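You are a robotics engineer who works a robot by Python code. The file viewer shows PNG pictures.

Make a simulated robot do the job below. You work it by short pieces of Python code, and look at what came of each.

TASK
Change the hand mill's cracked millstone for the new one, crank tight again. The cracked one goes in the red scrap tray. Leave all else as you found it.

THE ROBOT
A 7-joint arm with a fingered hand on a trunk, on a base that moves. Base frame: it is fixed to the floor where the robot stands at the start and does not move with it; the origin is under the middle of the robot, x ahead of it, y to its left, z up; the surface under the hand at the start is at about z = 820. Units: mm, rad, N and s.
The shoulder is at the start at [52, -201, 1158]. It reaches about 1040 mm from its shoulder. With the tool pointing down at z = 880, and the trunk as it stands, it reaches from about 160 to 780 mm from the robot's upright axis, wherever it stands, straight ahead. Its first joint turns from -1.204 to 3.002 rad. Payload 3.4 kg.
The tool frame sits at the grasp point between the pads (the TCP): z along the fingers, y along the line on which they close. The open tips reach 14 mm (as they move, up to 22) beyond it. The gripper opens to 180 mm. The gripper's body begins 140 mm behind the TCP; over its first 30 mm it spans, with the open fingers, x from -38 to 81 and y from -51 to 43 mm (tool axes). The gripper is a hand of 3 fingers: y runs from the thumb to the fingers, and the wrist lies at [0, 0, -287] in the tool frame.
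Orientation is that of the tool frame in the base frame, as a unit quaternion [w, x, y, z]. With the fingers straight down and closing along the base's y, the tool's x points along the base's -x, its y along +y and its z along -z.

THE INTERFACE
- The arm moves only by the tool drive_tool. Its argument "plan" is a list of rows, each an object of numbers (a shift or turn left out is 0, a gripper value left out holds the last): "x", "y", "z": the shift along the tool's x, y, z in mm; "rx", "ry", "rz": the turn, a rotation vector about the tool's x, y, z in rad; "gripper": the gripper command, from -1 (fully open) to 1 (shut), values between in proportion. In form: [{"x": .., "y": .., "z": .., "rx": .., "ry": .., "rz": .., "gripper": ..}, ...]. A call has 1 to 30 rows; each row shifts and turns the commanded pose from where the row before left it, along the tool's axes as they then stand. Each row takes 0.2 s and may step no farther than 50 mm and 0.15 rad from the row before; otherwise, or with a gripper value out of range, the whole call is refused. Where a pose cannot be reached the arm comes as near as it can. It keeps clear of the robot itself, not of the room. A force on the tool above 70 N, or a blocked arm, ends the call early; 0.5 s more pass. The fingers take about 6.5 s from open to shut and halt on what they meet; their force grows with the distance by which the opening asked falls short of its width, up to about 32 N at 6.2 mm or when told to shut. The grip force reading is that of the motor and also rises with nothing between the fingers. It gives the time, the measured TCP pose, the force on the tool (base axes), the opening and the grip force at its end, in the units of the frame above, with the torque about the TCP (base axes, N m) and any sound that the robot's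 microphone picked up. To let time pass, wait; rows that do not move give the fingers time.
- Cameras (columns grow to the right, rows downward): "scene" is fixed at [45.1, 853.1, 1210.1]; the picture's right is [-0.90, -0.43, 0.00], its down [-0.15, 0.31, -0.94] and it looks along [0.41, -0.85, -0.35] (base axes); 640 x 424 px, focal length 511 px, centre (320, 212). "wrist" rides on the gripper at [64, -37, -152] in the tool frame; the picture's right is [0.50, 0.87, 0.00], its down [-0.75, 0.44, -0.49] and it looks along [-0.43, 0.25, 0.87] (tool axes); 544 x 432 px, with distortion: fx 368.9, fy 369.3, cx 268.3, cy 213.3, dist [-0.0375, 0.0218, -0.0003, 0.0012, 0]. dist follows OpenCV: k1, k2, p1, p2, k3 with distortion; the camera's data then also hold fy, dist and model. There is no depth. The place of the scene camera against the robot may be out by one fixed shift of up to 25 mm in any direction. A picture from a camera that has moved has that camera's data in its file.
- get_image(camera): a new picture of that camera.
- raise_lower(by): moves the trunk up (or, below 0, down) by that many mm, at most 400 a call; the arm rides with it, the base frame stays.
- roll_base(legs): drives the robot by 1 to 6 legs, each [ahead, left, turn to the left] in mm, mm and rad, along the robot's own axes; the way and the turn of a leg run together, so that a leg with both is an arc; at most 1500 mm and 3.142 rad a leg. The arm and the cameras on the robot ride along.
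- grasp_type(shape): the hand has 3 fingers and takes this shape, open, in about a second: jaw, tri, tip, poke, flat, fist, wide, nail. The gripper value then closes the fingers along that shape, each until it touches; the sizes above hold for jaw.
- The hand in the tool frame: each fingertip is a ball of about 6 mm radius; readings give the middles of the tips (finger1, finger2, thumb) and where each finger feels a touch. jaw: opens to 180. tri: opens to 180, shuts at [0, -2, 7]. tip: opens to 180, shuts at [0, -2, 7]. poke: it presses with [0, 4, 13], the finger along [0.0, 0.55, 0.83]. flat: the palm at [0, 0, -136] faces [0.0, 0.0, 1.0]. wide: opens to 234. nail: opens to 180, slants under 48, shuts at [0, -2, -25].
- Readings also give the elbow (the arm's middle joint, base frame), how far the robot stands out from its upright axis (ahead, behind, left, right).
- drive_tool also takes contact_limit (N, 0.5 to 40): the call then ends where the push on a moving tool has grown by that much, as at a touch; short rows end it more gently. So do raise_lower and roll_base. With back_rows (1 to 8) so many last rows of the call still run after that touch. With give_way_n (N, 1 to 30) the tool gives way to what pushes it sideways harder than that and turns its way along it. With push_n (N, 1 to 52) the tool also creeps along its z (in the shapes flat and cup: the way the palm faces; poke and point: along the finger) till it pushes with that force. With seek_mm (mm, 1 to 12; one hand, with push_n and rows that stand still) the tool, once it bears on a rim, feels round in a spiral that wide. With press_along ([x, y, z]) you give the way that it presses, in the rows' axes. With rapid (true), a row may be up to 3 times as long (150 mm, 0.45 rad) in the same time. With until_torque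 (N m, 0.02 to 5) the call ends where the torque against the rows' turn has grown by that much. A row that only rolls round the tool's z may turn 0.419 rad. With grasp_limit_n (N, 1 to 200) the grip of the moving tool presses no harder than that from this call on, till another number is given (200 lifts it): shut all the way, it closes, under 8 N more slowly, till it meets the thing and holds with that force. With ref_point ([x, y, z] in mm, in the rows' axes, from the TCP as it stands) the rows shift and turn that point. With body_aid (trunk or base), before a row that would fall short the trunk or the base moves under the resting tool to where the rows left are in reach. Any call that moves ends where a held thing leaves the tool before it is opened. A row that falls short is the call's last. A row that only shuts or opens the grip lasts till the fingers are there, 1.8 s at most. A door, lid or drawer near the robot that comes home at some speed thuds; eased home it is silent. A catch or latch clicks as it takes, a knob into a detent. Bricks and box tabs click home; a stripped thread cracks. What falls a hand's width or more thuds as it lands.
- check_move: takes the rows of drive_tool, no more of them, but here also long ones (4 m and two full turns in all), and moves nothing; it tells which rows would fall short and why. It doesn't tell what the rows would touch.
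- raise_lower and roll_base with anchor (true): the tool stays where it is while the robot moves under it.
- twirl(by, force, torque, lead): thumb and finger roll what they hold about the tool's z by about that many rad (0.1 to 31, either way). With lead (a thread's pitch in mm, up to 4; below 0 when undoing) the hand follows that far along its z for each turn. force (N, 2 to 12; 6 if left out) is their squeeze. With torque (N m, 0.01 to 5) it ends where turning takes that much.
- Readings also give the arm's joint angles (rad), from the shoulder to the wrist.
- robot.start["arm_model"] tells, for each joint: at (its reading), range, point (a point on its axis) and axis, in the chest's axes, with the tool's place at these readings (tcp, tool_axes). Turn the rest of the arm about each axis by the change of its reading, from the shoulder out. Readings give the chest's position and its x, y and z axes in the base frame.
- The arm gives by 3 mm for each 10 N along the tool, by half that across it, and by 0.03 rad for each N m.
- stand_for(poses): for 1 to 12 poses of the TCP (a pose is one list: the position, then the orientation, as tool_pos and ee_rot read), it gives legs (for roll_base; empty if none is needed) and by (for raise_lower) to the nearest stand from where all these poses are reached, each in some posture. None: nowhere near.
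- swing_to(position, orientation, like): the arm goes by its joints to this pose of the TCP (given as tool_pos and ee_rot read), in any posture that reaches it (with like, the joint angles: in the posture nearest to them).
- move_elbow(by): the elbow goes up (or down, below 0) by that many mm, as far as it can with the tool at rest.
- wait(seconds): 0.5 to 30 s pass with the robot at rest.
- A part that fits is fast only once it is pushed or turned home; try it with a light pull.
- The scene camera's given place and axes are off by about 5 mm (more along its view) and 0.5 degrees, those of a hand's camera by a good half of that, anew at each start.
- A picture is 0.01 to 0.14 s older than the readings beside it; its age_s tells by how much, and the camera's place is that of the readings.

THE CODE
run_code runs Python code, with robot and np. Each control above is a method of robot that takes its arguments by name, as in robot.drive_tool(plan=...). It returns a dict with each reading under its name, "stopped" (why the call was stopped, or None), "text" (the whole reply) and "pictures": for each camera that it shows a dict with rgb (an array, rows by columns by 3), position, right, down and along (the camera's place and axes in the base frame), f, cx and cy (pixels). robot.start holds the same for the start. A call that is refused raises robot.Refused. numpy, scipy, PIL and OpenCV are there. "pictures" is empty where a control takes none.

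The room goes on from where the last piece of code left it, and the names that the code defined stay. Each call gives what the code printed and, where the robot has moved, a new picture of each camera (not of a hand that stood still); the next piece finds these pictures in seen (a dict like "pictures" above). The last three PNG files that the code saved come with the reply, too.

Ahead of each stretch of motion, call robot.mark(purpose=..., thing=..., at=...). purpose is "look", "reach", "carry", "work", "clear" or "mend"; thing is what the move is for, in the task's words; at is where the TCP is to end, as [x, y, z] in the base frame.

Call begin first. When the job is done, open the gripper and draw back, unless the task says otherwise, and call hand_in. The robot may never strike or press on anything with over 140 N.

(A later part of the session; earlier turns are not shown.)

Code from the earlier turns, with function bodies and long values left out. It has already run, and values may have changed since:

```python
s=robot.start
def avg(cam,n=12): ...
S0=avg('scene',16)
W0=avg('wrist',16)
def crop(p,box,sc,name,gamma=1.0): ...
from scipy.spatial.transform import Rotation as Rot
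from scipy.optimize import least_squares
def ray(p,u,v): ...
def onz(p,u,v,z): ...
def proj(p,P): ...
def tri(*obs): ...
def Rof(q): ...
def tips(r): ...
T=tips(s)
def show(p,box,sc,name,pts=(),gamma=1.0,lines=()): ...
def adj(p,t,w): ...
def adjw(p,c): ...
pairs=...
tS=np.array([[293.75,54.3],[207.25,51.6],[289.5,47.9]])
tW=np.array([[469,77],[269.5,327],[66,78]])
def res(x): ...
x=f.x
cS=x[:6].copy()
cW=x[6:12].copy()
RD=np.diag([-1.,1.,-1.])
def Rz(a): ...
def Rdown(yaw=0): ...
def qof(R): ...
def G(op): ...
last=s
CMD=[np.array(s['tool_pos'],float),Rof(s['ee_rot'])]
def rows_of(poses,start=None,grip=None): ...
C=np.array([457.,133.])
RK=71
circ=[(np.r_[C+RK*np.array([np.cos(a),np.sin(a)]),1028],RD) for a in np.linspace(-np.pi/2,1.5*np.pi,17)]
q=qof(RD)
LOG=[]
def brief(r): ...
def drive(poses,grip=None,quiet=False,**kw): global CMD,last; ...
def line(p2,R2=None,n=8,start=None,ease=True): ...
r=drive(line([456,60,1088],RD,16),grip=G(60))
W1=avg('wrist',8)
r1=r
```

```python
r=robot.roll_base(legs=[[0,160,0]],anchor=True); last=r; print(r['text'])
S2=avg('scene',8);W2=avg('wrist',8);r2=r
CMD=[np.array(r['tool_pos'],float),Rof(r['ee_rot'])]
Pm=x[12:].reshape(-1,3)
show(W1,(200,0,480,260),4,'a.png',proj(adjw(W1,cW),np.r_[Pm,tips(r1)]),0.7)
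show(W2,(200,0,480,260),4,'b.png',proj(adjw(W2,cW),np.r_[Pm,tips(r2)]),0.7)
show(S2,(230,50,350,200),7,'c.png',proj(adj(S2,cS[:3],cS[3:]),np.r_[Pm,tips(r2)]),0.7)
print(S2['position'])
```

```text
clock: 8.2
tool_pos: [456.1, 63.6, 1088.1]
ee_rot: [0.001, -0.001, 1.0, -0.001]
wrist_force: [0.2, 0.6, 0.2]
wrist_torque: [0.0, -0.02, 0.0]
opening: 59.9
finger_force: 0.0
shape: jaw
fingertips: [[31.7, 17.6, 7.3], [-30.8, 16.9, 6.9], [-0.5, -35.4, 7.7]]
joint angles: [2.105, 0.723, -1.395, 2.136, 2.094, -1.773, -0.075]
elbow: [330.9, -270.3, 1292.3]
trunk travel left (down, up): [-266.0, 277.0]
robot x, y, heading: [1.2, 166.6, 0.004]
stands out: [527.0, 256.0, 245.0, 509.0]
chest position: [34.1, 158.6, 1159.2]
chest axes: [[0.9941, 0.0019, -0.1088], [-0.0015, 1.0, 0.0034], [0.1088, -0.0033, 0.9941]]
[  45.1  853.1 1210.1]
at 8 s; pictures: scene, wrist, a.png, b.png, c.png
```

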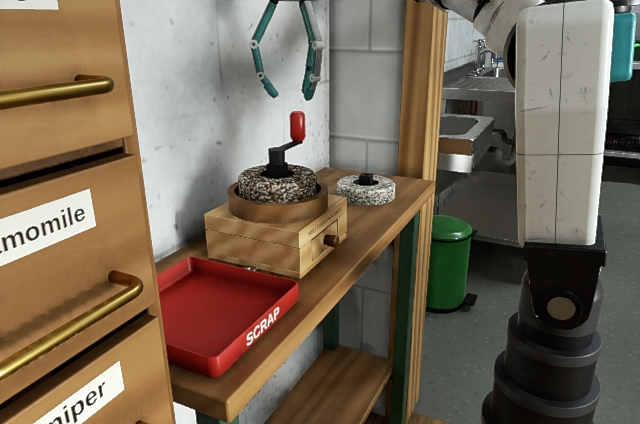

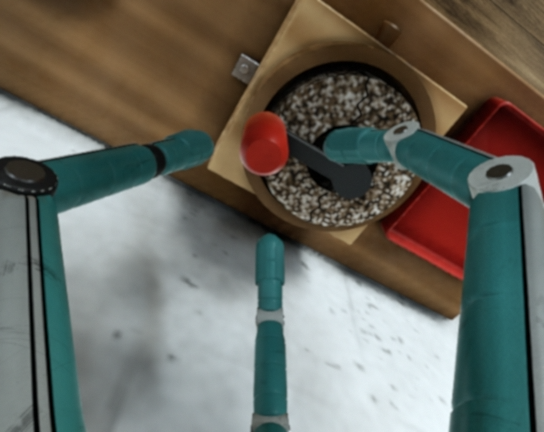

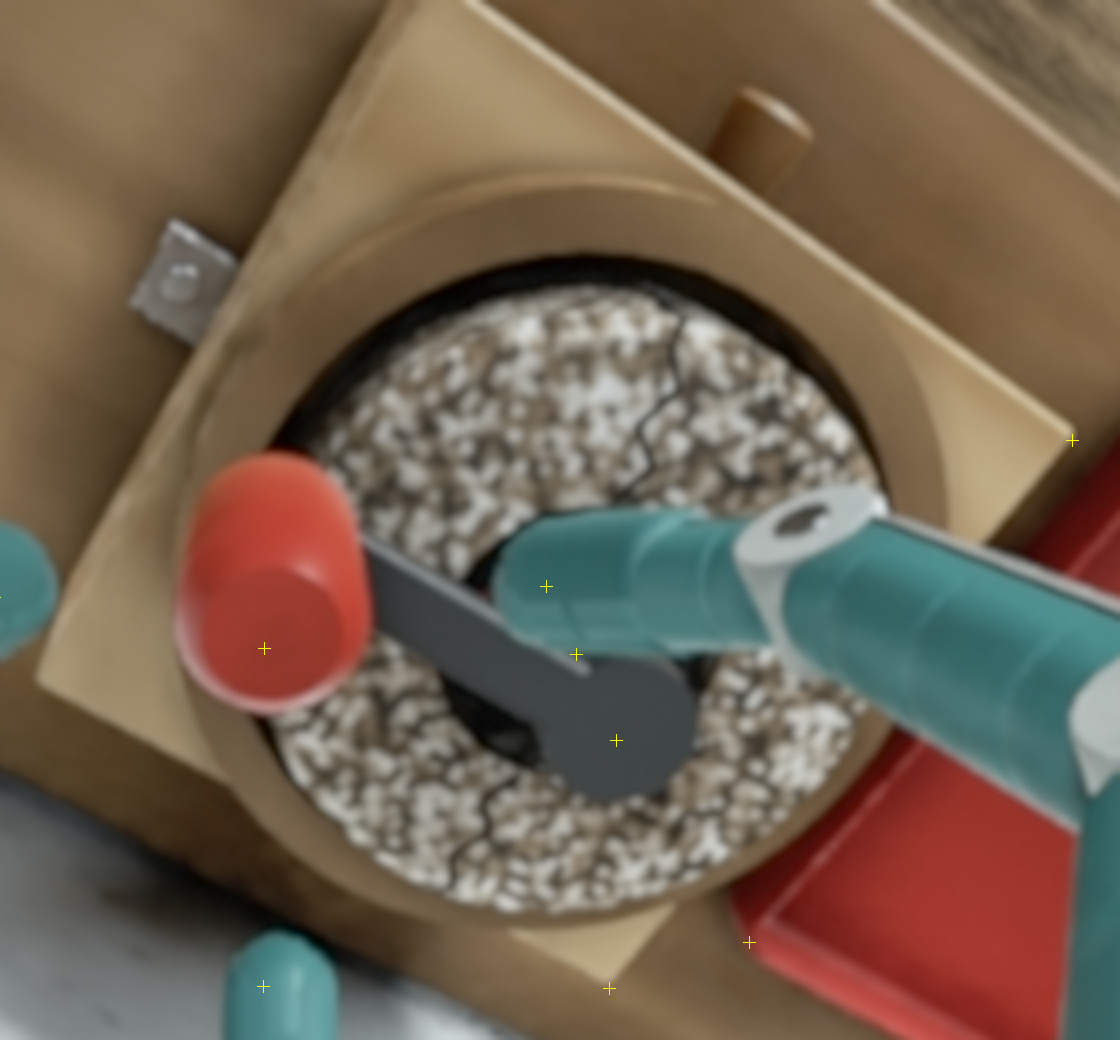

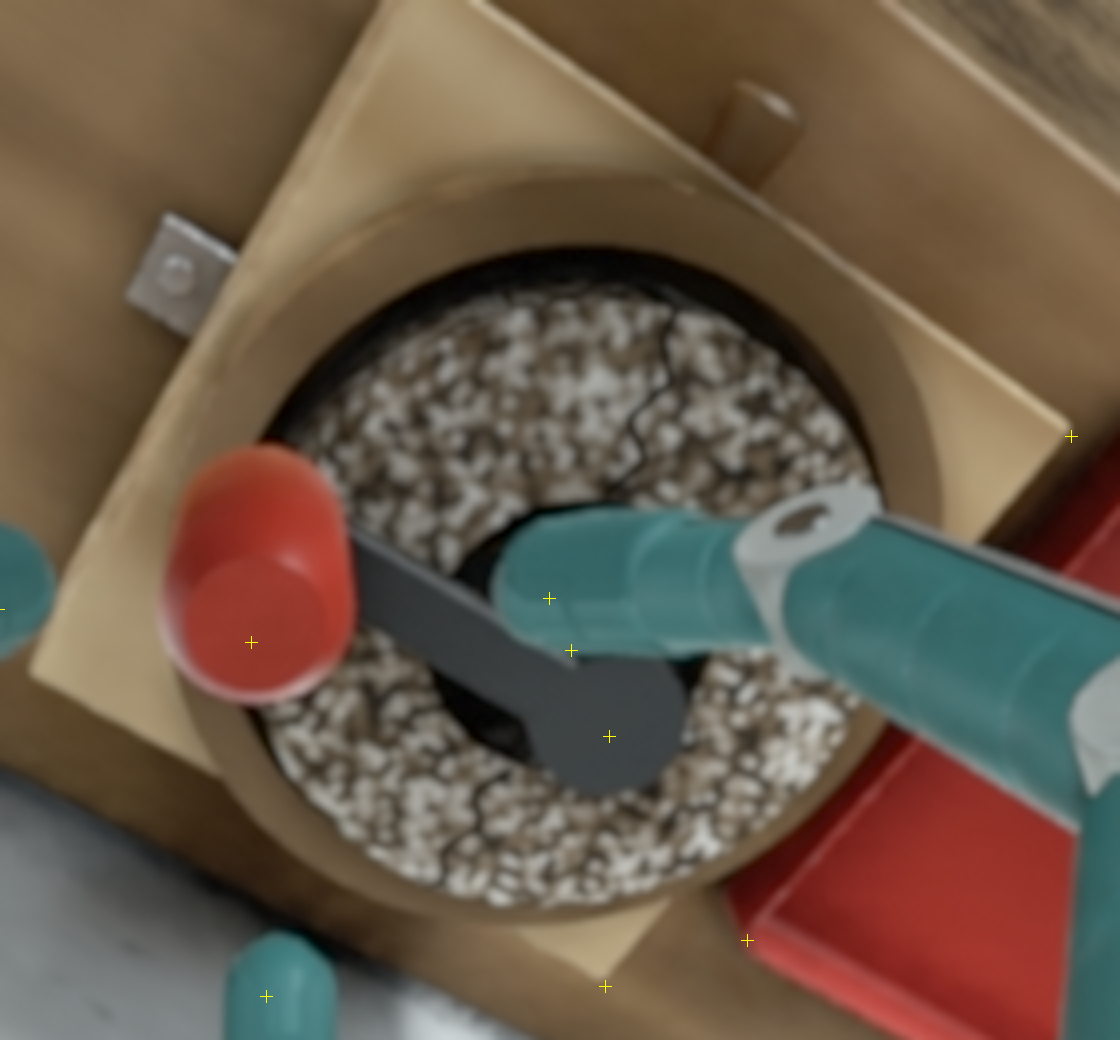

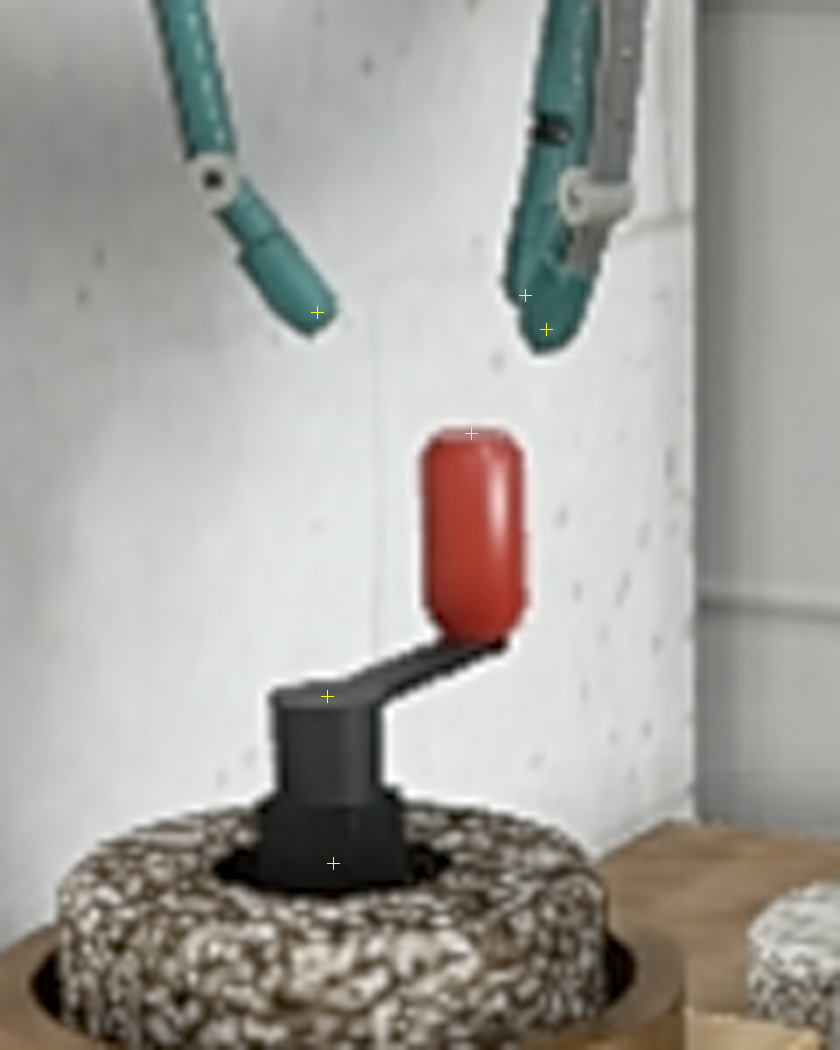

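```python
def px(o,sc,u,v): return (o[0]+u/sc-.5,o[1]+v/sc-.5)
WV={'W0':W0,'W1':W1,'W2':W2}
OBS=[]
for n,(a,b) in pairs.items():
    if n!='tray': OBS+=[(n,'S',a,0.6),(n,'W0',b,0.8)]
OBS+=[('b3','W0',px((230,0),4,80,402),0.8)]
for vn,d in dict(W1=dict(knob=(272,634),hub=(618,727),b1=(1073,432),b2=(609,983),b3=(36,682)),W2=dict(knob=(257,624),hub=(606,722),b1=(1070,427),b2=(604,979),b3=(29,672))).items():
    for n,uv in d.items(): OBS.append((n,vn,px((200,0),4,*uv),0.8))
STIPS=[(T,tS),(tips(r2),np.array([px((230,50),7,546,325),px((230,50),7,311,308),px((230,50),7,528,287)]))]
WT=[('W0',T,tW),('W1',tips(r1)[:2],np.array([px((200,0),4,550,588),px((200,0),4,280,982)]))]
PT={n:p for n,p in zip(pairs,Pm)};PT['b3']=np.array([545,45,902.]);PT.pop('tray')
def bundle(cons):
    global cS,cW,PT,DV
    names=list(PT);vs=list(WV)
    def un(x):
        return x[:6],x[6:12],dict(zip(vs,x[12:12+6*len(vs)].reshape(-1,6))),dict(zip(names,x[12+6*len(vs):].reshape(-1,3)))
    def res(x):
        a,b,dv,P=un(x);cam={v:adj(adjw(WV[v],b),dv[v][:3],dv[v][3:]) for v in vs};cam['S']=adj(S0,a[:3],a[3:])
        r=[a[:3]/14,a[3:]/0.006,b[:3]/2,b[3:]/0.004]+[np.r_[d[:3]/0.4,d[3:]/0.0015] for d in dv.values()]
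        for n,v,uv,sg in OBS: r.append((proj(cam[v],P[n])[0]-uv)/sg)
        for Tt,uv in STIPS: r.append(((proj(cam['S'],Tt)-uv)/0.7).ravel())
        for v,Tt,uv in WT: r.append(((proj(cam[v],Tt)-uv)/2.5).ravel())
        return np.concatenate(r+cons(P))
    f=least_squares(res,np.r_[cS,cW,np.zeros(6*len(vs)),np.ravel([PT[n] for n in names])],x_scale='jac')
    cS,cW,DV,PT=un(f.x);print('cost',f.cost,cS[:3],cS[3:]*1e3,cW[:3],cW[3:]*1e3)
    for n in names:print(n,PT[n])
def cons0(P): return [(P['hub'][:2]-P['stone'][:2])/0.7,[(P['b1'][2]-P['b2'][2])/0.3,(P['b1'][2]-P['b3'][2])/0.3]]
bundle(cons0)
print((PT['b1']+PT['b3'])/2,np.linalg.norm(PT['knob'][:2]-PT['hub'][:2]))
S=adj(S0,cS[:3],cS[3:])
def zat(p,u,v,xy):
    o,d=ray(p,u,v);t=(np.array(xy)-o[:2])@d[:2]/(d[:2]@d[:2]);return o+d*t
print('knob bottom',zat(S,*px((230,50),7,476,640),PT['knob'][:2]))
print('knob width',np.linalg.norm(zat(S,*px((230,50),7,421,530),PT['knob'][:2])-zat(S,*px((230,50),7,526,530),PT['knob'][:2])))
print('hub width',np.linalg.norm(zat(S,*px((230,50),7,273,750),PT['hub'][:2])-zat(S,*px((230,50),7,384,750),PT['hub'][:2])))
print('hub bottom',zat(S,*px((230,50),7,330,793),PT['hub'][:2]))
print('stone width',np.linalg.norm(zat(S,*px((230,50),7,58,900),PT['hub'][:2])-zat(S,*px((230,50),7,607,890),PT['hub'][:2])))
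```

```text
cost 12.6166517870131 [ -7.78  -3.29 -11.23] [ 6.77 -0.41 -5.57] [-0.72 -0.14 -0.86] [ 1.12 -1.19 -0.1 ]
knob [ 455.44   60.15 1049.09]
hub [456.71 132.63 998.47]
stone [456.37 133.   957.99]
b1 [369.79 223.36 900.2 ]
b2 [546.58 221.26 900.18]
b3 [544.58  43.84 900.2 ]
[457.18 133.6  900.2 ] 72.49075144054964
knob bottom [455.24  60.04 997.47]
knob width 26.294304940971294
hub width 26.276857916286783
hub bottom [456.93 132.76 975.18]
stone width 131.14967202766098
at 8 s; pictures: none, as the robot has not moved
```

```python
C=np.array([456.8,132.9]);K0=np.array([455.4,60.2]);RK=72.5;ZK=1028
robot.mark(purpose='reach',thing='crank knob',at=[455.4,60.2,ZK])
r=drive(line([*K0,ZK],RD,8),grip=G(40))
Wk=avg('wrist',6);rk=r
show(Wk,(180,60,440,300),4,'a.png',proj(adjw(Wk,cW),np.r_[list(PT.values()),tips(r)]),0.7)
r=drive([tuple(CMD)]*4,grip=1,grasp_limit_n=16);print(r['text'])
```

```text
{'stopped': None, 'clock': 10.1, 'tool_pos': [454.6, 61.2, 1028.2], 'ee_rot': [0.001, -0.001, 1.0, -0.002], 'wrist_force': [-0.6, 0.4, 1.0], 'wrist_torque': [0.01, 0.01, -0.01], 'opening': 39.2, 'finger_force': 0.1, 'joint angles': [2.007, 0.756, -1.442, 2.234, 1.977, -1.702, -0.052]}
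    {'fingertips': [[23.2, 13.0, 7.1], [-22.7, 14.1, 5.4], [-0.3, -26.3, 7.2]], "joints allow a turn about the tool's z of": [3.665, -2.967]}
{'stopped': None, 'clock': 12.6, 'tool_pos': [454.5, 61.1, 1027.7], 'ee_rot': [0.001, -0.001, 1.0, -0.002], 'wrist_force': [-0.4, -0.9, -1.4], 'wrist_torque': [-0.01, 0.01, -0.06], 'opening': 24.7, 'finger_force': 16.0, 'joint angles': [2.007, 0.754, -1.442, 2.234, 1.977, -1.702, -0.051]}
    {'mean force': [-0.33, -0.61, 0.01], 'fingertips': [[14.1, 8.8, 6.3], [-14.7, 8.6, 7.1], [-0.2, -17.8, 7.0]], 'touch': [[10.5, 5.9, 6.4], [-12.3, 7.4, 7.3], [-1.0, -14.4, 7.5]], "joints allow a turn about the tool's z of": [3.665, -2.967]}
clock: 12.6
tool_pos: [454.5, 61.1, 1027.7]
ee_rot: [0.001, -0.001, 1.0, -0.002]
wrist_force: [-0.4, -0.9, -1.4]
mean force: [-0.33, -0.61, 0.01]
wrist_torque: [-0.01, 0.01, -0.06]
opening: 24.7
finger_force: 16.0
shape: jaw
fingertips: [[14.1, 8.8, 6.3], [-14.7, 8.6, 7.1], [-0.2, -17.8, 7.0]]
touch: [[10.5, 5.9, 6.4], [-12.3, 7.4, 7.3], [-1.0, -14.4, 7.5]]
joint angles: [2.007, 0.754, -1.442, 2.234, 1.977, -1.702, -0.051]
elbow: [336.4, -277.4, 1260.6]
joints allow a turn about the tool's z of: [3.665, -2.967]
trunk travel left (down, up): [-266.0, 277.0]
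robot x, y, heading: [1.2, 166.6, 0.004]
stands out: [517.0, 257.0, 244.0, 518.0]
chest position: [36.1, 158.4, 1159.5]
chest axes: [[0.9941, 0.002, -0.1089], [-0.0015, 1.0, 0.0042], [0.1089, -0.004, 0.994]]
at 13 s; pictures: scene, wrist, a.png
```

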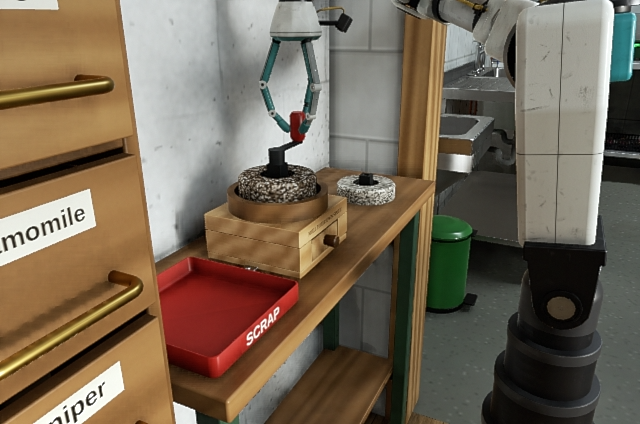

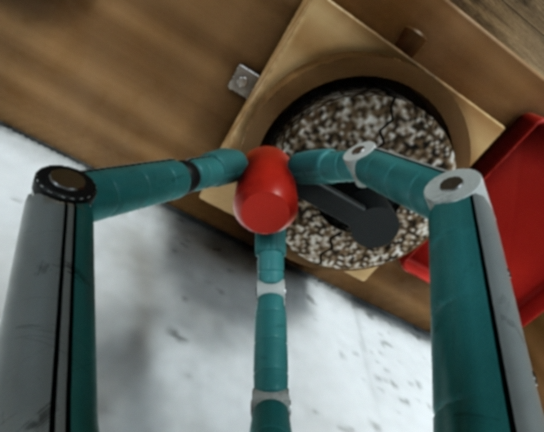

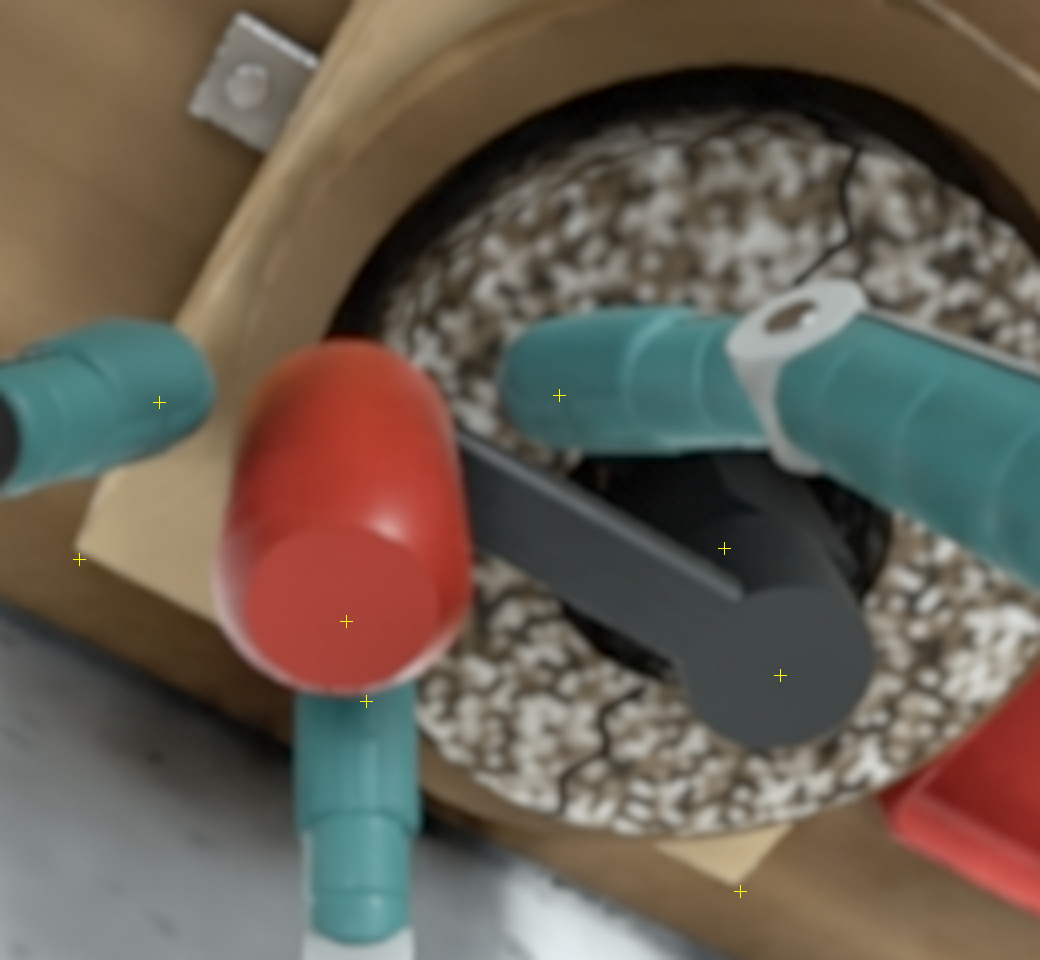

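```python
A0=np.arctan2(*(K0-C)[::-1]);RK=np.linalg.norm(K0-C);ANG=0.0
def arc(a1,z1,step=0.1):
    n=int(np.ceil(abs(a1-ANG)/step));z0=CMD[0][2]
    return [(np.r_[C+RK*np.array([np.cos(A0+a),np.sin(A0+a)]),z],CMD[1]) for a,z in zip(np.linspace(ANG,a1,n+1)[1:],np.linspace(z0,z1,n+1)[1:])]
def polar(r):
    p=np.array(r['tool_pos']);d=p[:2]-C;e=d/np.linalg.norm(d);t=np.array([-e[1],e[0]]);F=np.array(r.get('mean force',r['wrist_force']))
    print('radius %.1f ang %.3f z %.1f  Frad %.1f Ftan %.1f Fz %.1f'%(np.linalg.norm(d),(np.arctan2(d[1],d[0])-A0)%(2*np.pi),p[2],F[:2]@e,F[:2]@t,F[2]))
ps=arc(0.6,ZK+0.2,0.06)
robot.mark(purpose='work',thing='crank',at=ps[-1][0].tolist())
r=drive(ps,contact_limit=25);polar(r);print(r['text'])
```

```text
{'stopped': None, 'clock': 15.3, 'tool_pos': [494.6, 69.7, 1027.3], 'ee_rot': [-0.001, -0.007, 1.0, -0.002], 'wrist_force': [-4.0, -5.1, -0.6], 'wrist_torque': [-0.06, 0.07, 0.39], 'opening': 23.4, 'finger_force': 16.2, 'joint angles': [1.988, 0.691, -1.47, 2.101, 1.93, -1.712, -0.136]}
    {'fingertips': [[20.2, 3.2, 6.5], [-9.8, 8.0, 5.6], [-0.2, -17.8, 7.0]], 'touch': [[17.2, 2.0, 6.8], [-8.2, 6.3, 5.7], [1.1, -15.4, 6.7]], "joints allow a turn about the tool's z of": [3.665, -2.967]}
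radius 73.6 ang 0.558 z 1027.3  Frad 2.3 Ftan -6.1 Fz -0.6
clock: 15.3
tool_pos: [494.6, 69.7, 1027.3]
ee_rot: [-0.001, -0.007, 1.0, -0.002]
wrist_force: [-4.0, -5.1, -0.6]
wrist_torque: [-0.06, 0.07, 0.39]
opening: 23.4
finger_force: 16.2
shape: jaw
fingertips: [[20.2, 3.2, 6.5], [-9.8, 8.0, 5.6], [-0.2, -17.8, 7.0]]
touch: [[17.2, 2.0, 6.8], [-8.2, 6.3, 5.7], [1.1, -15.4, 6.7]]
joint angles: [1.988, 0.691, -1.47, 2.101, 1.93, -1.712, -0.136]
elbow: [352.6, -259.3, 1259.9]
joints allow a turn about the tool's z of: [3.665, -2.967]
trunk travel left (down, up): [-266.0, 277.0]
robot x, y, heading: [1.2, 166.5, 0.004]
stands out: [555.0, 257.0, 244.0, 498.0]
chest position: [34.1, 155.8, 1159.6]
chest axes: [[0.9942, 0.002, -0.1077], [-0.0014, 1.0, 0.0051], [0.1077, -0.005, 0.9942]]
at 15 s; pictures: scene, wrist
```

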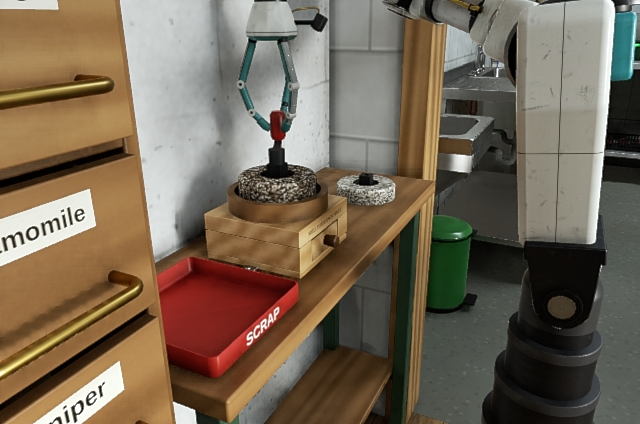

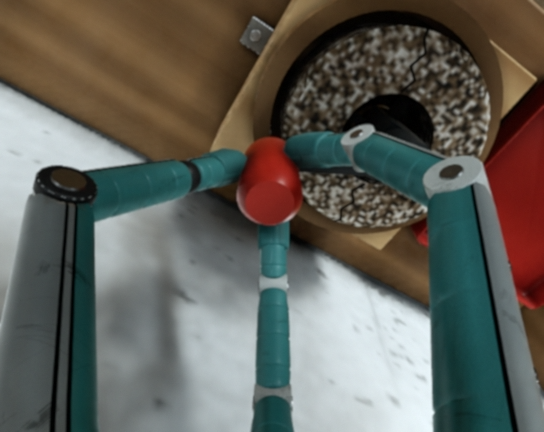

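```python
ANG=0.6;YAW=0.0
def arc(a1,y1,z1,n):
    z0=CMD[0][2];t=np.arange(1,n+1)/n
    return [(np.r_[C+RK*np.array([np.cos(A0+a),np.sin(A0+a)]),z],Rdown(y)) for a,y,z in zip(ANG+(a1-ANG)*t,YAW+(y1-YAW)*t,z0+(z1-z0)*t)]
ps=arc(5.0,-2.8,ZK+1.5,30)
ck=robot.check_move(plan=rows_of(ps))['text'];print(ck)
if ck.startswith('every'):
    robot.mark(purpose='work',thing='crank',at=ps[-1][0].tolist())
    r=drive(ps,grasp_limit_n=3);polar(r)
    if not r['stopped']: ANG=5.0;YAW=-2.8
    S3=avg('scene',8);show(S3,(220,90,340,200),8,'a.png',proj(S,list(PT.values())),0.7)
```

```text
every row is in reach
fingertips at the last pose, as now bent (base frame): [[405.0, 118.0, 1021.0], [379.0, 103.0, 1022.0], [379.0, 131.0, 1021.0]]
{'stopped': 'stopped in row 4: the held thing left the tool; the commanded pose is now the measured one', 'clock': 16.7, 'tool_pos': [522.5, 102.8, 1029.0], 'ee_rot': [0.0, 0.174, 0.985, -0.002], 'wrist_force': [0.4, -0.7, -0.2], 'wrist_torque': [0.02, 0.01, 0.01], 'opening': 12.6, 'finger_force': 3.1, 'joint angles': [2.009, 0.592, -1.52, 1.986, 1.918, -1.677, 0.204]}
    {'fingertips': [[7.9, 2.2, 5.1], [-8.3, 3.4, 5.0], [0.5, -10.0, 5.2]], 'touch': [[6.1, 8.4, 4.1], [-9.1, 10.1, 2.1], None], "joints allow a turn about the tool's z of": [3.491, -3.142], 'stopped in row 4': 'the held thing left the tool; the commanded pose is now the measured one'}
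radius 72.3 ang 1.160 z 1029.0  Frad 0.7 Ftan -0.5 Fz -0.2
at 17 s; pictures: scene, wrist, a.png
```

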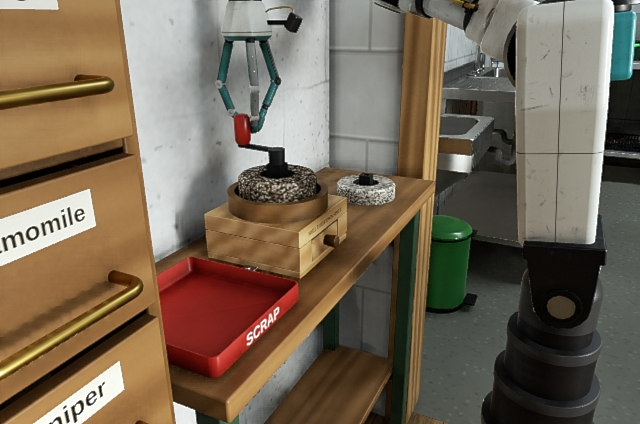

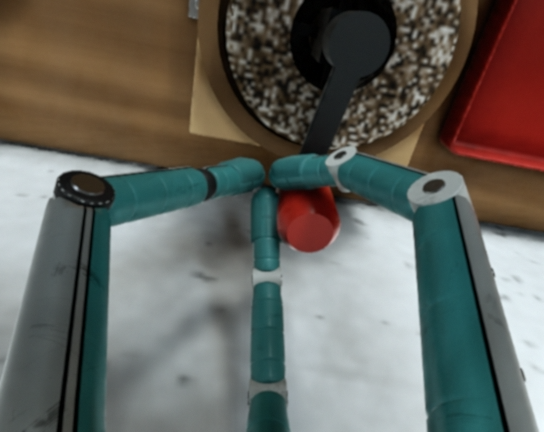

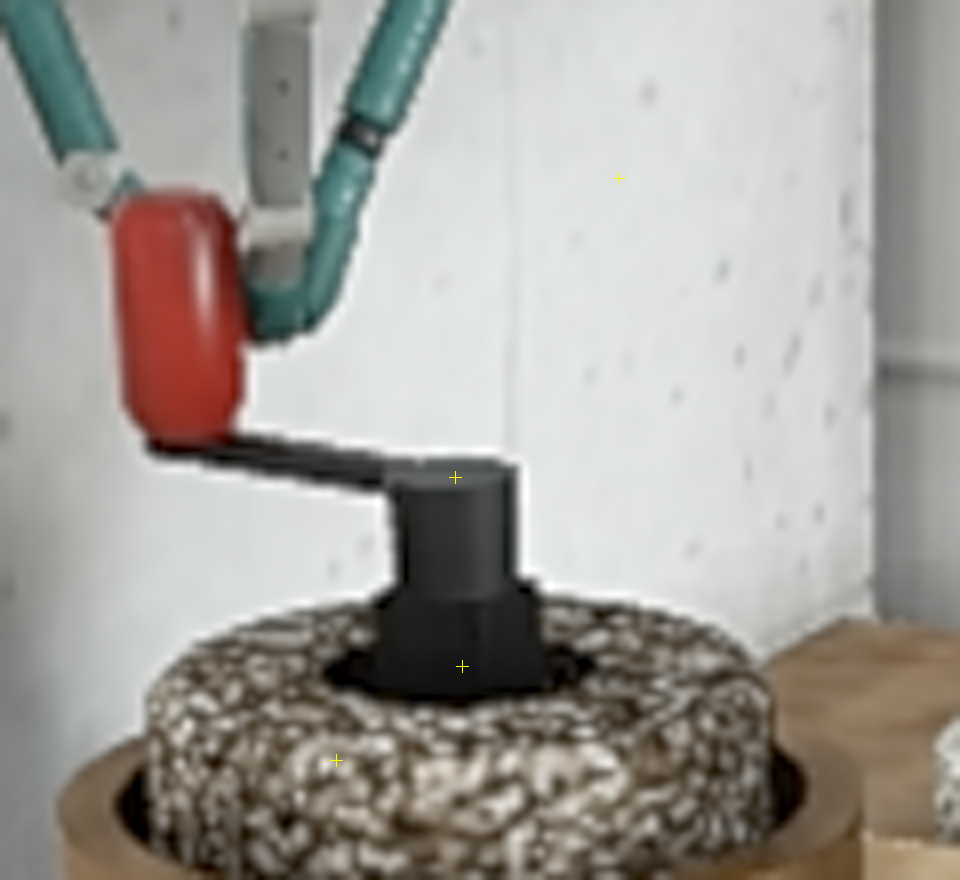

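```python
YAW=float(Rot.from_matrix(CMD[1]@RD.T).as_rotvec()[2]);print(YAW)
robot.mark(purpose='mend',thing='crank knob',at=[528,124,ZK])
r=drive([tuple(CMD)]*1,grip=G(46),grasp_limit_n=25)
W4=avg('wrist',6);W=adjw(W4,cW)
cir=[np.r_[C+RK*np.array([np.cos(A0+a),np.sin(A0+a)]),1049.8] for a in np.arange(1.2,1.8,.1)]
show(W4,(200,0,460,300),4,'a.png',proj(W,cir+[PT['hub']+[0,0,.7]]),0.7)
```

```text
-0.3496914137231488
{'stopped': None, 'clock': 17.9, 'tool_pos': [522.4, 103.0, 1029.2], 'ee_rot': [0.0, 0.174, 0.985, -0.002], 'wrist_force': [0.8, 0.4, 0.5], 'wrist_torque': [-0.01, -0.04, -0.01], 'opening': 47.3, 'finger_force': 0.0, 'joint angles': [2.009, 0.592, -1.52, 1.988, 1.918, -1.677, 0.204]}
    {'mean force': [0.05, -0.37, 0.1], 'fingertips': [[24.8, 15.3, 7.4], [-26.2, 15.5, 6.8], [0.4, -29.8, 6.6]], "joints allow a turn about the tool's z of": [3.491, -3.142]}
at 18 s; pictures: scene, wrist, a.png
```

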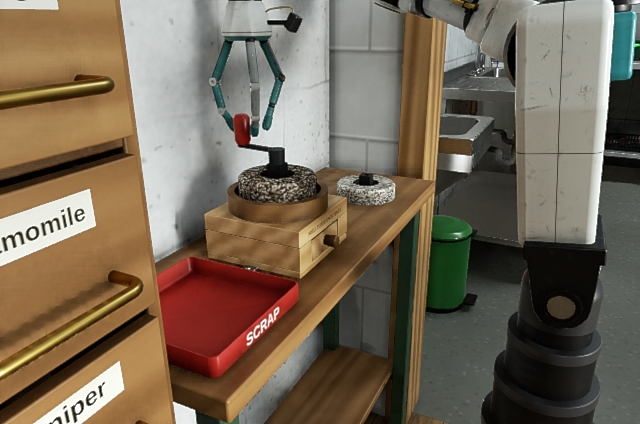

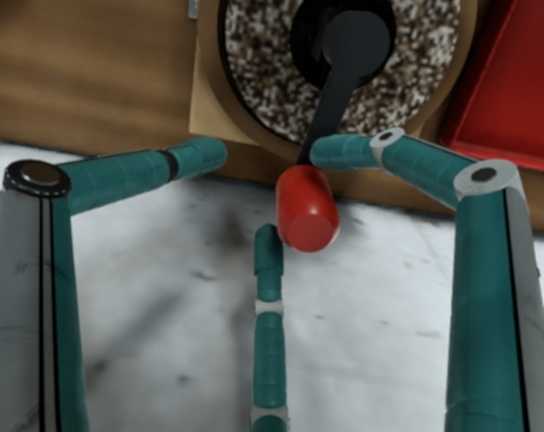

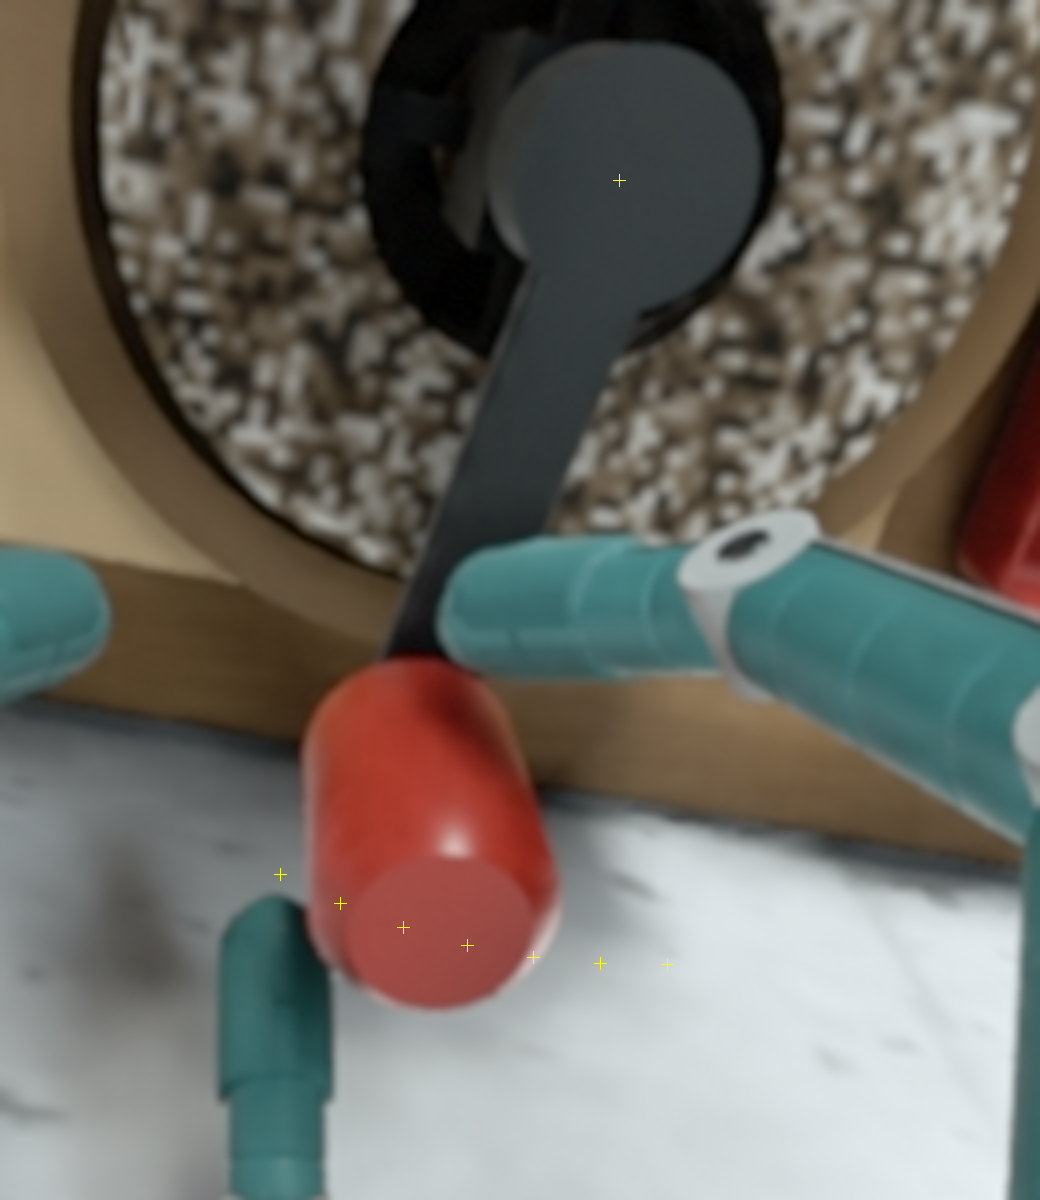

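```python
WV['Wk']=Wk;WV['W4']=W4
for n,uv in dict(knob=(342,608),hub=(778,667),b3=(76,543),b2=(736,883)).items(): OBS.append((n,'Wk',px((180,60),4,*uv),0.8))
OBS+=[('hub','W4',px((200,0),4,634,174),0.8),('b3','W4',(189.5,133),1.0)]
bundle(cons0)
W=adj(adjw(W4,cW),DV['W4'][:3],DV['W4'][3:])
K=onz(W,*px((200,0),4,440,932),PT['knob'][2]+.7);print(K)
C=PT['hub'][:2].copy();RK=72.3;A0=np.arctan2(*(PT['knob'][:2]-C)[::-1])
ANG=np.arctan2(*(K[:2]-C)[::-1])-A0;print(ANG,np.linalg.norm(K[:2]-C))
def kpos(a,z): return np.r_[C+RK*np.array([np.cos(A0+a),np.sin(A0+a)]),z]
r=drive(line(kpos(ANG,ZK),Rdown(YAW),4),grip=G(42))
r=drive([tuple(CMD)]*2,grip=1,grasp_limit_n=20);polar(r)
if 21<r['opening']<28:
    ps=arc(ANG+2.9,YAW+2.9,ZK+1.5,22)
    ck=robot.check_move(plan=rows_of(ps))['text'];print(ck)
    if ck.startswith('every'):
        robot.mark(purpose='work',thing='crank',at=ps[-1][0].tolist())
        r=drive(ps+[ps[-1]]*3);polar(r)
        if not r['stopped']: ANG+=2.9;YAW+=2.9
S=adj(S0,cS[:3],cS[3:])
S3=avg('scene',8);show(S3,(220,90,340,200),8,'a.png',proj(S,list(PT.values())),0.7)
```

```text
cost 20.95405432013222 [ -9.69   0.55 -11.15] [ 6.39 -0.24 -5.73] [-1.03  0.29 -0.95] [ 1.02 -0.05 -2.1 ]
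knob [ 455.61   60.17 1048.67]
hub [456.6  133.17 997.99]
stone [456.29 133.44 957.11]
b1 [369.24 224.02 898.85]
b2 [546.78 222.12 898.85]
b3 [544.95  43.86 898.79]
[ 529.01  122.56 1049.37]
1.4388629886340867 73.18087455273663
{'stopped': None, 'clock': 19.2, 'tool_pos': [527.1, 122.5, 1027.8], 'ee_rot': [0.0, 0.174, 0.985, -0.002], 'wrist_force': [-1.0, 0.2, -0.5], 'wrist_torque': [0.02, 0.0, 0.01], 'opening': 42.4, 'finger_force': 0.0, 'joint angles': [2.0, 0.541, -1.52, 1.948, 1.909, -1.674, 0.215]}
    {'fingertips': [[24.2, 13.7, 6.9], [-25.2, 14.1, 6.9], [0.3, -28.4, 7.1]], "joints allow a turn about the tool's z of": [3.491, -3.142]}
{'stopped': None, 'clock': 21.0, 'tool_pos': [527.0, 121.4, 1026.4], 'ee_rot': [-0.001, 0.174, 0.985, -0.002], 'wrist_force': [-1.1, -1.8, 0.2], 'wrist_torque': [0.01, 0.0, 0.01], 'opening': 19.6, 'finger_force': 20.3, 'joint angles': [1.998, 0.541, -1.52, 1.95, 1.908, -1.674, 0.215]}
    {'mean force': [-0.27, -0.35, 0.06], 'fingertips': [[17.5, 9.2, 7.4], [-17.3, 8.8, 6.4], [0.6, -7.8, 5.8]], 'touch': [[14.0, 9.3, 7.6], [-13.3, 8.6, 5.6], [0.0, -5.4, 6.0]], "joints allow a turn about the tool's z of": [3.491, -3.142]}
radius 71.4 ang 1.419 z 1026.4  Frad -0.2 Ftan -0.4 Fz 0.1
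at 21 s; pictures: scene, wrist, a.png
```

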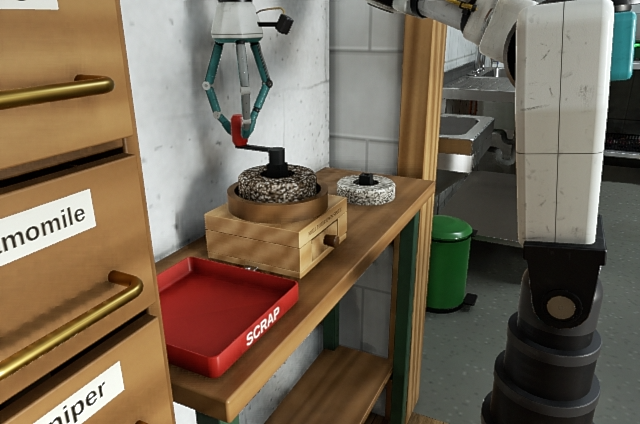

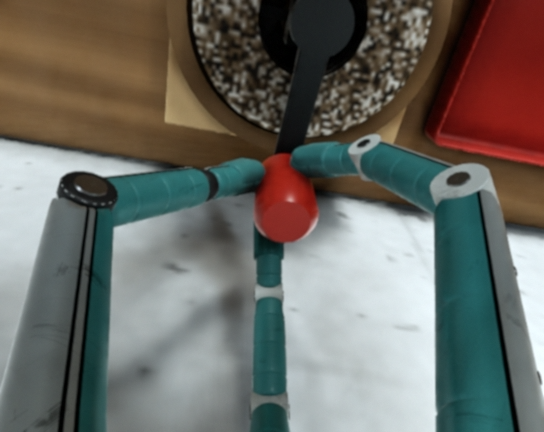

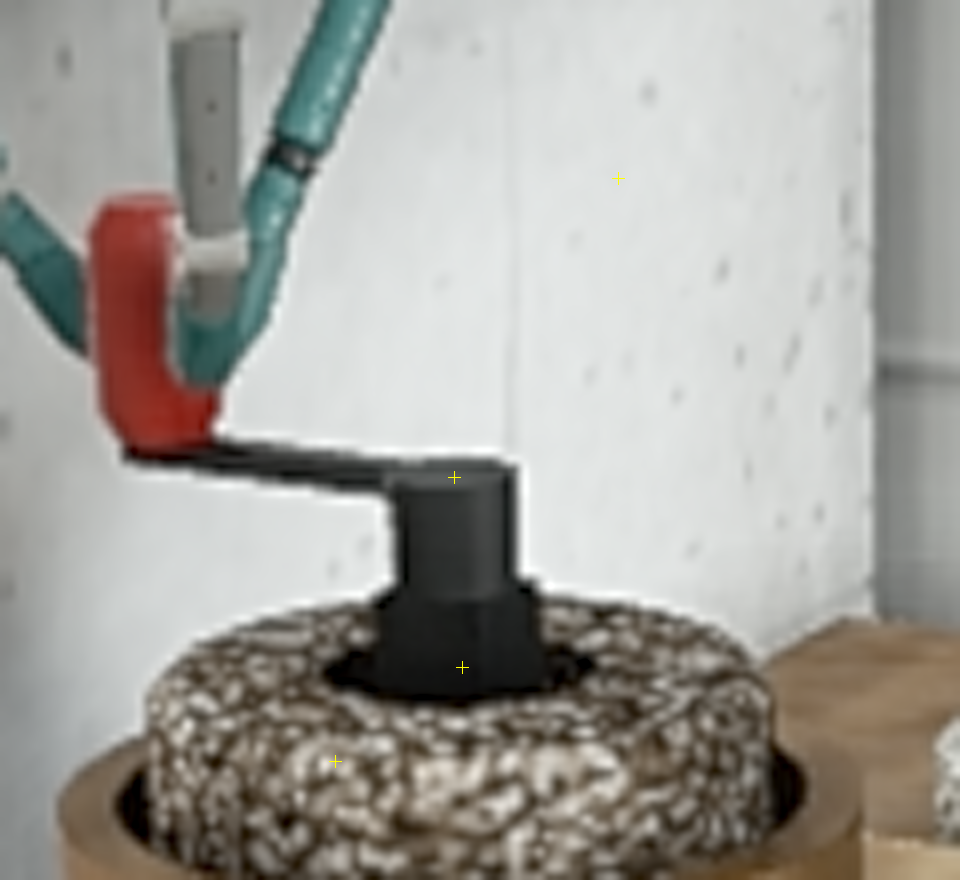

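```python
ps=arc(ANG+3.0,YAW+3.0,ZK+1.5,23)
ck=robot.check_move(plan=rows_of(ps))['text'];print(ck)
if ck.startswith('every'):
    robot.mark(purpose='work',thing='crank',at=ps[-1][0].tolist())
    r=drive(ps+[ps[-1]]*3);polar(r)
    if not r['stopped']: ANG+=3.0;YAW+=3.0
S3=avg('scene',8);show(S3,(220,90,340,200),8,'a.png',proj(S,list(PT.values())),0.7)
print(CMD[0])
```

```text
every row is in reach
fingertips at the last pose, as now bent (base frame): [[397.0, 138.0, 1022.0], [367.0, 154.0, 1023.0], [390.0, 161.0, 1023.0]]
{'stopped': None, 'clock': 26.3, 'tool_pos': [388.0, 155.8, 1027.6], 'ee_rot': [-0.001, 0.97, -0.244, -0.001], 'wrist_force': [3.2, 1.9, -3.7], 'wrist_torque': [0.0, -0.03, 0.1], 'opening': 19.6, 'finger_force': 20.2, 'joint angles': [1.878, 0.518, -1.248, 2.318, 1.988, -1.751, -2.353]}
    {'mean force': [3.7, 1.37, -4.77], 'fingertips': [[17.1, 8.7, 6.3], [-16.5, 7.8, 5.6], [0.4, -9.9, 5.9]], 'touch': [[13.8, 9.2, 5.6], [-13.2, 8.6, 5.9], [-0.2, -4.8, 6.1]], "joints allow a turn about the tool's z of": [6.109, -0.698]}
radius 72.2 ang 4.407 z 1027.6  Frad -3.1 Ftan -2.5 Fz -4.8
[ 387.26  153.64 1029.5 ]
at 26 s; pictures: scene, wrist, a.png
```

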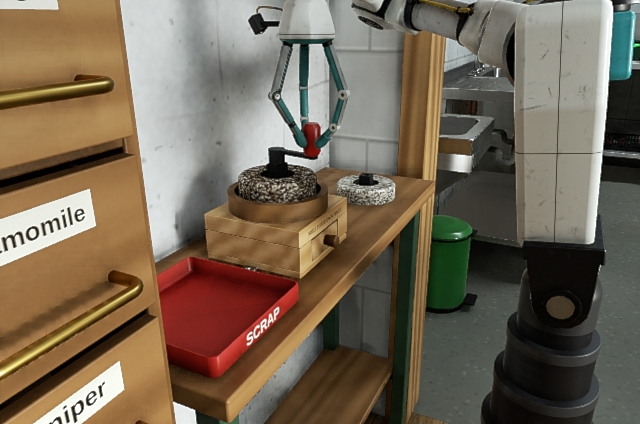

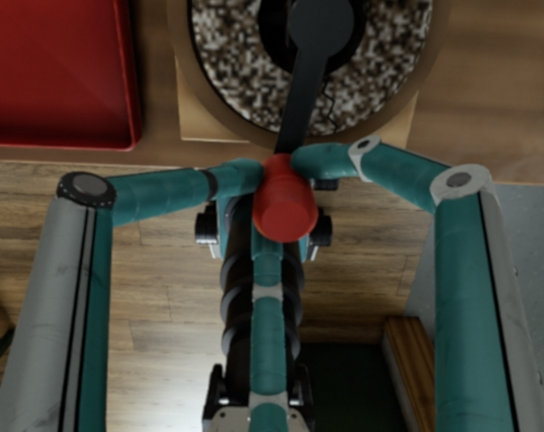

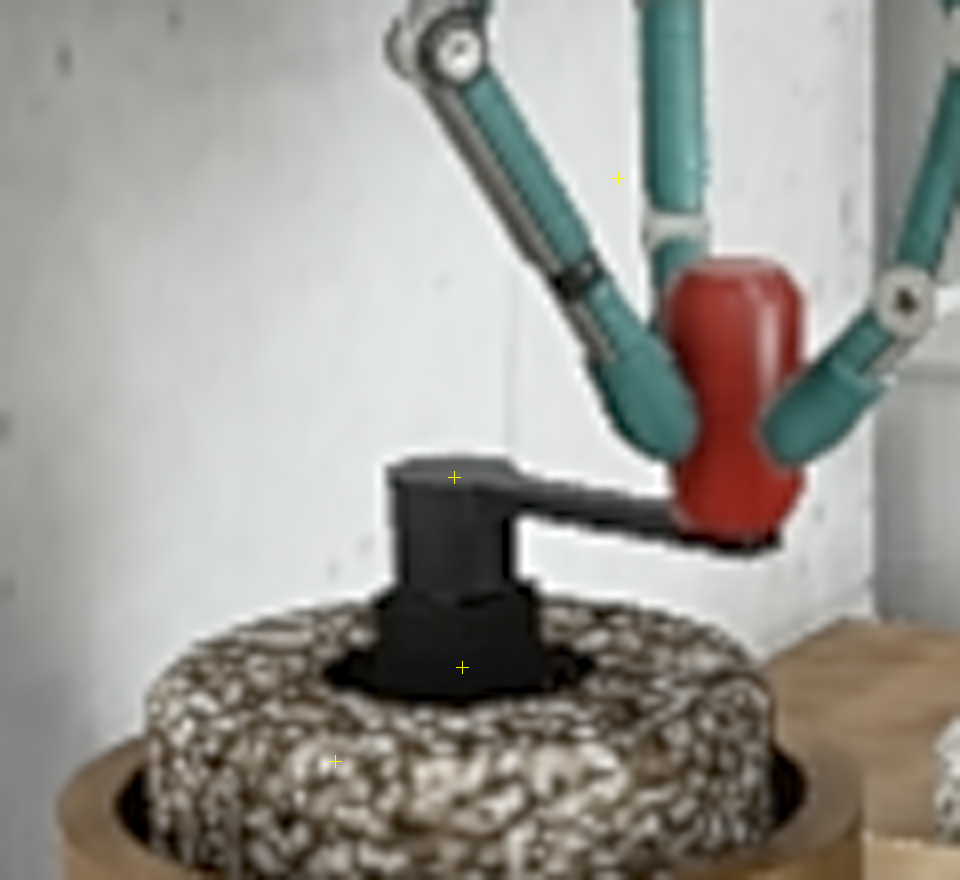

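```python
def hubedge(Sx):
    g=Sx['f32'].mean(2)[141:151,270:274].mean(1); bg=g[:3].mean(); fg=g[-2:].mean()
    return 141+np.clip((g-fg)/(bg-fg),0,1).sum()
print('hub top edge px',hubedge(S0),hubedge(S2),hubedge(S3))
def fitc(r):
    t=np.array(r['fingertips'])[:,:2];A=2*(t[1:]-t[0]);b=(t[1:]**2).sum(1)-(t[0]**2).sum();c=np.linalg.solve(A,b)
    return c,np.linalg.norm(t[0]-c),np.array(r['tool_pos'])+Rof(r['ee_rot'])@np.r_[c,0]
c,rr,K=fitc(last);print(c,rr,K)
ANG=(np.arctan2(*(K[:2]-C)[::-1])-A0)%(2*np.pi);print(ANG)
robot.mark(purpose='work',thing='crank',at=kpos(ANG,ZK+1).tolist())
r=drive([tuple(CMD)],grip=G(46),quiet=True)
p0=CMD[0].copy();p1=kpos(ANG,ZK+1)
ps=[(p0+(p1-p0)*k/2,Rdown(YAW-0.05*k)) for k in (1,2)]
Y1=-3.2
ps+=[(p1,Rdown(y)) for y in np.linspace(YAW-0.1,Y1,16)[1:]]
_ro=rows_of
def rows_of(poses,start=None,grip=None):
    return [{k:v for k,v in r.items() if k=='gripper' or abs(v)>1e-7} or {'x':0.0} for r in _ro(poses,start,grip)]
r=drive(ps,grip=G(42))
if not r['stopped']: YAW=Y1
W5=avg('wrist',6);W=adjw(W5,cW)
show(W5,(170,0,430,300),4,'a.png',proj(W,[kpos(ANG+d,1049.8) for d in(-.1,0,.1)]+[PT['hub']+[0,0,1]]),0.7)
```

```text
hub top edge px 147.70155613479218 147.93821420812515 147.4543760867765
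[0.33 6.96] 16.85582726292657 [ 385.    149.51 1027.59]
4.50147049073465
{'stopped': None, 'clock': 33.4, 'tool_pos': [384.9, 149.9, 1028.8], 'ee_rot': [-0.003, 1.0, -0.029, 0.002], 'wrist_force': [0.2, 0.4, 0.8], 'wrist_torque': [0.01, 0.0, 0.02], 'opening': 41.7, 'finger_force': 0.1, 'joint angles': [2.768, 0.347, -2.096, 2.281, 2.436, -1.019, 3.019]}
    {'fingertips': [[24.6, 14.4, 7.9], [-23.5, 12.6, 6.9], [0.1, -27.1, 7.5]], "joints allow a turn about the tool's z of": [0.175, -6.283]}
at 33 s; pictures: scene, wrist, a.png
```

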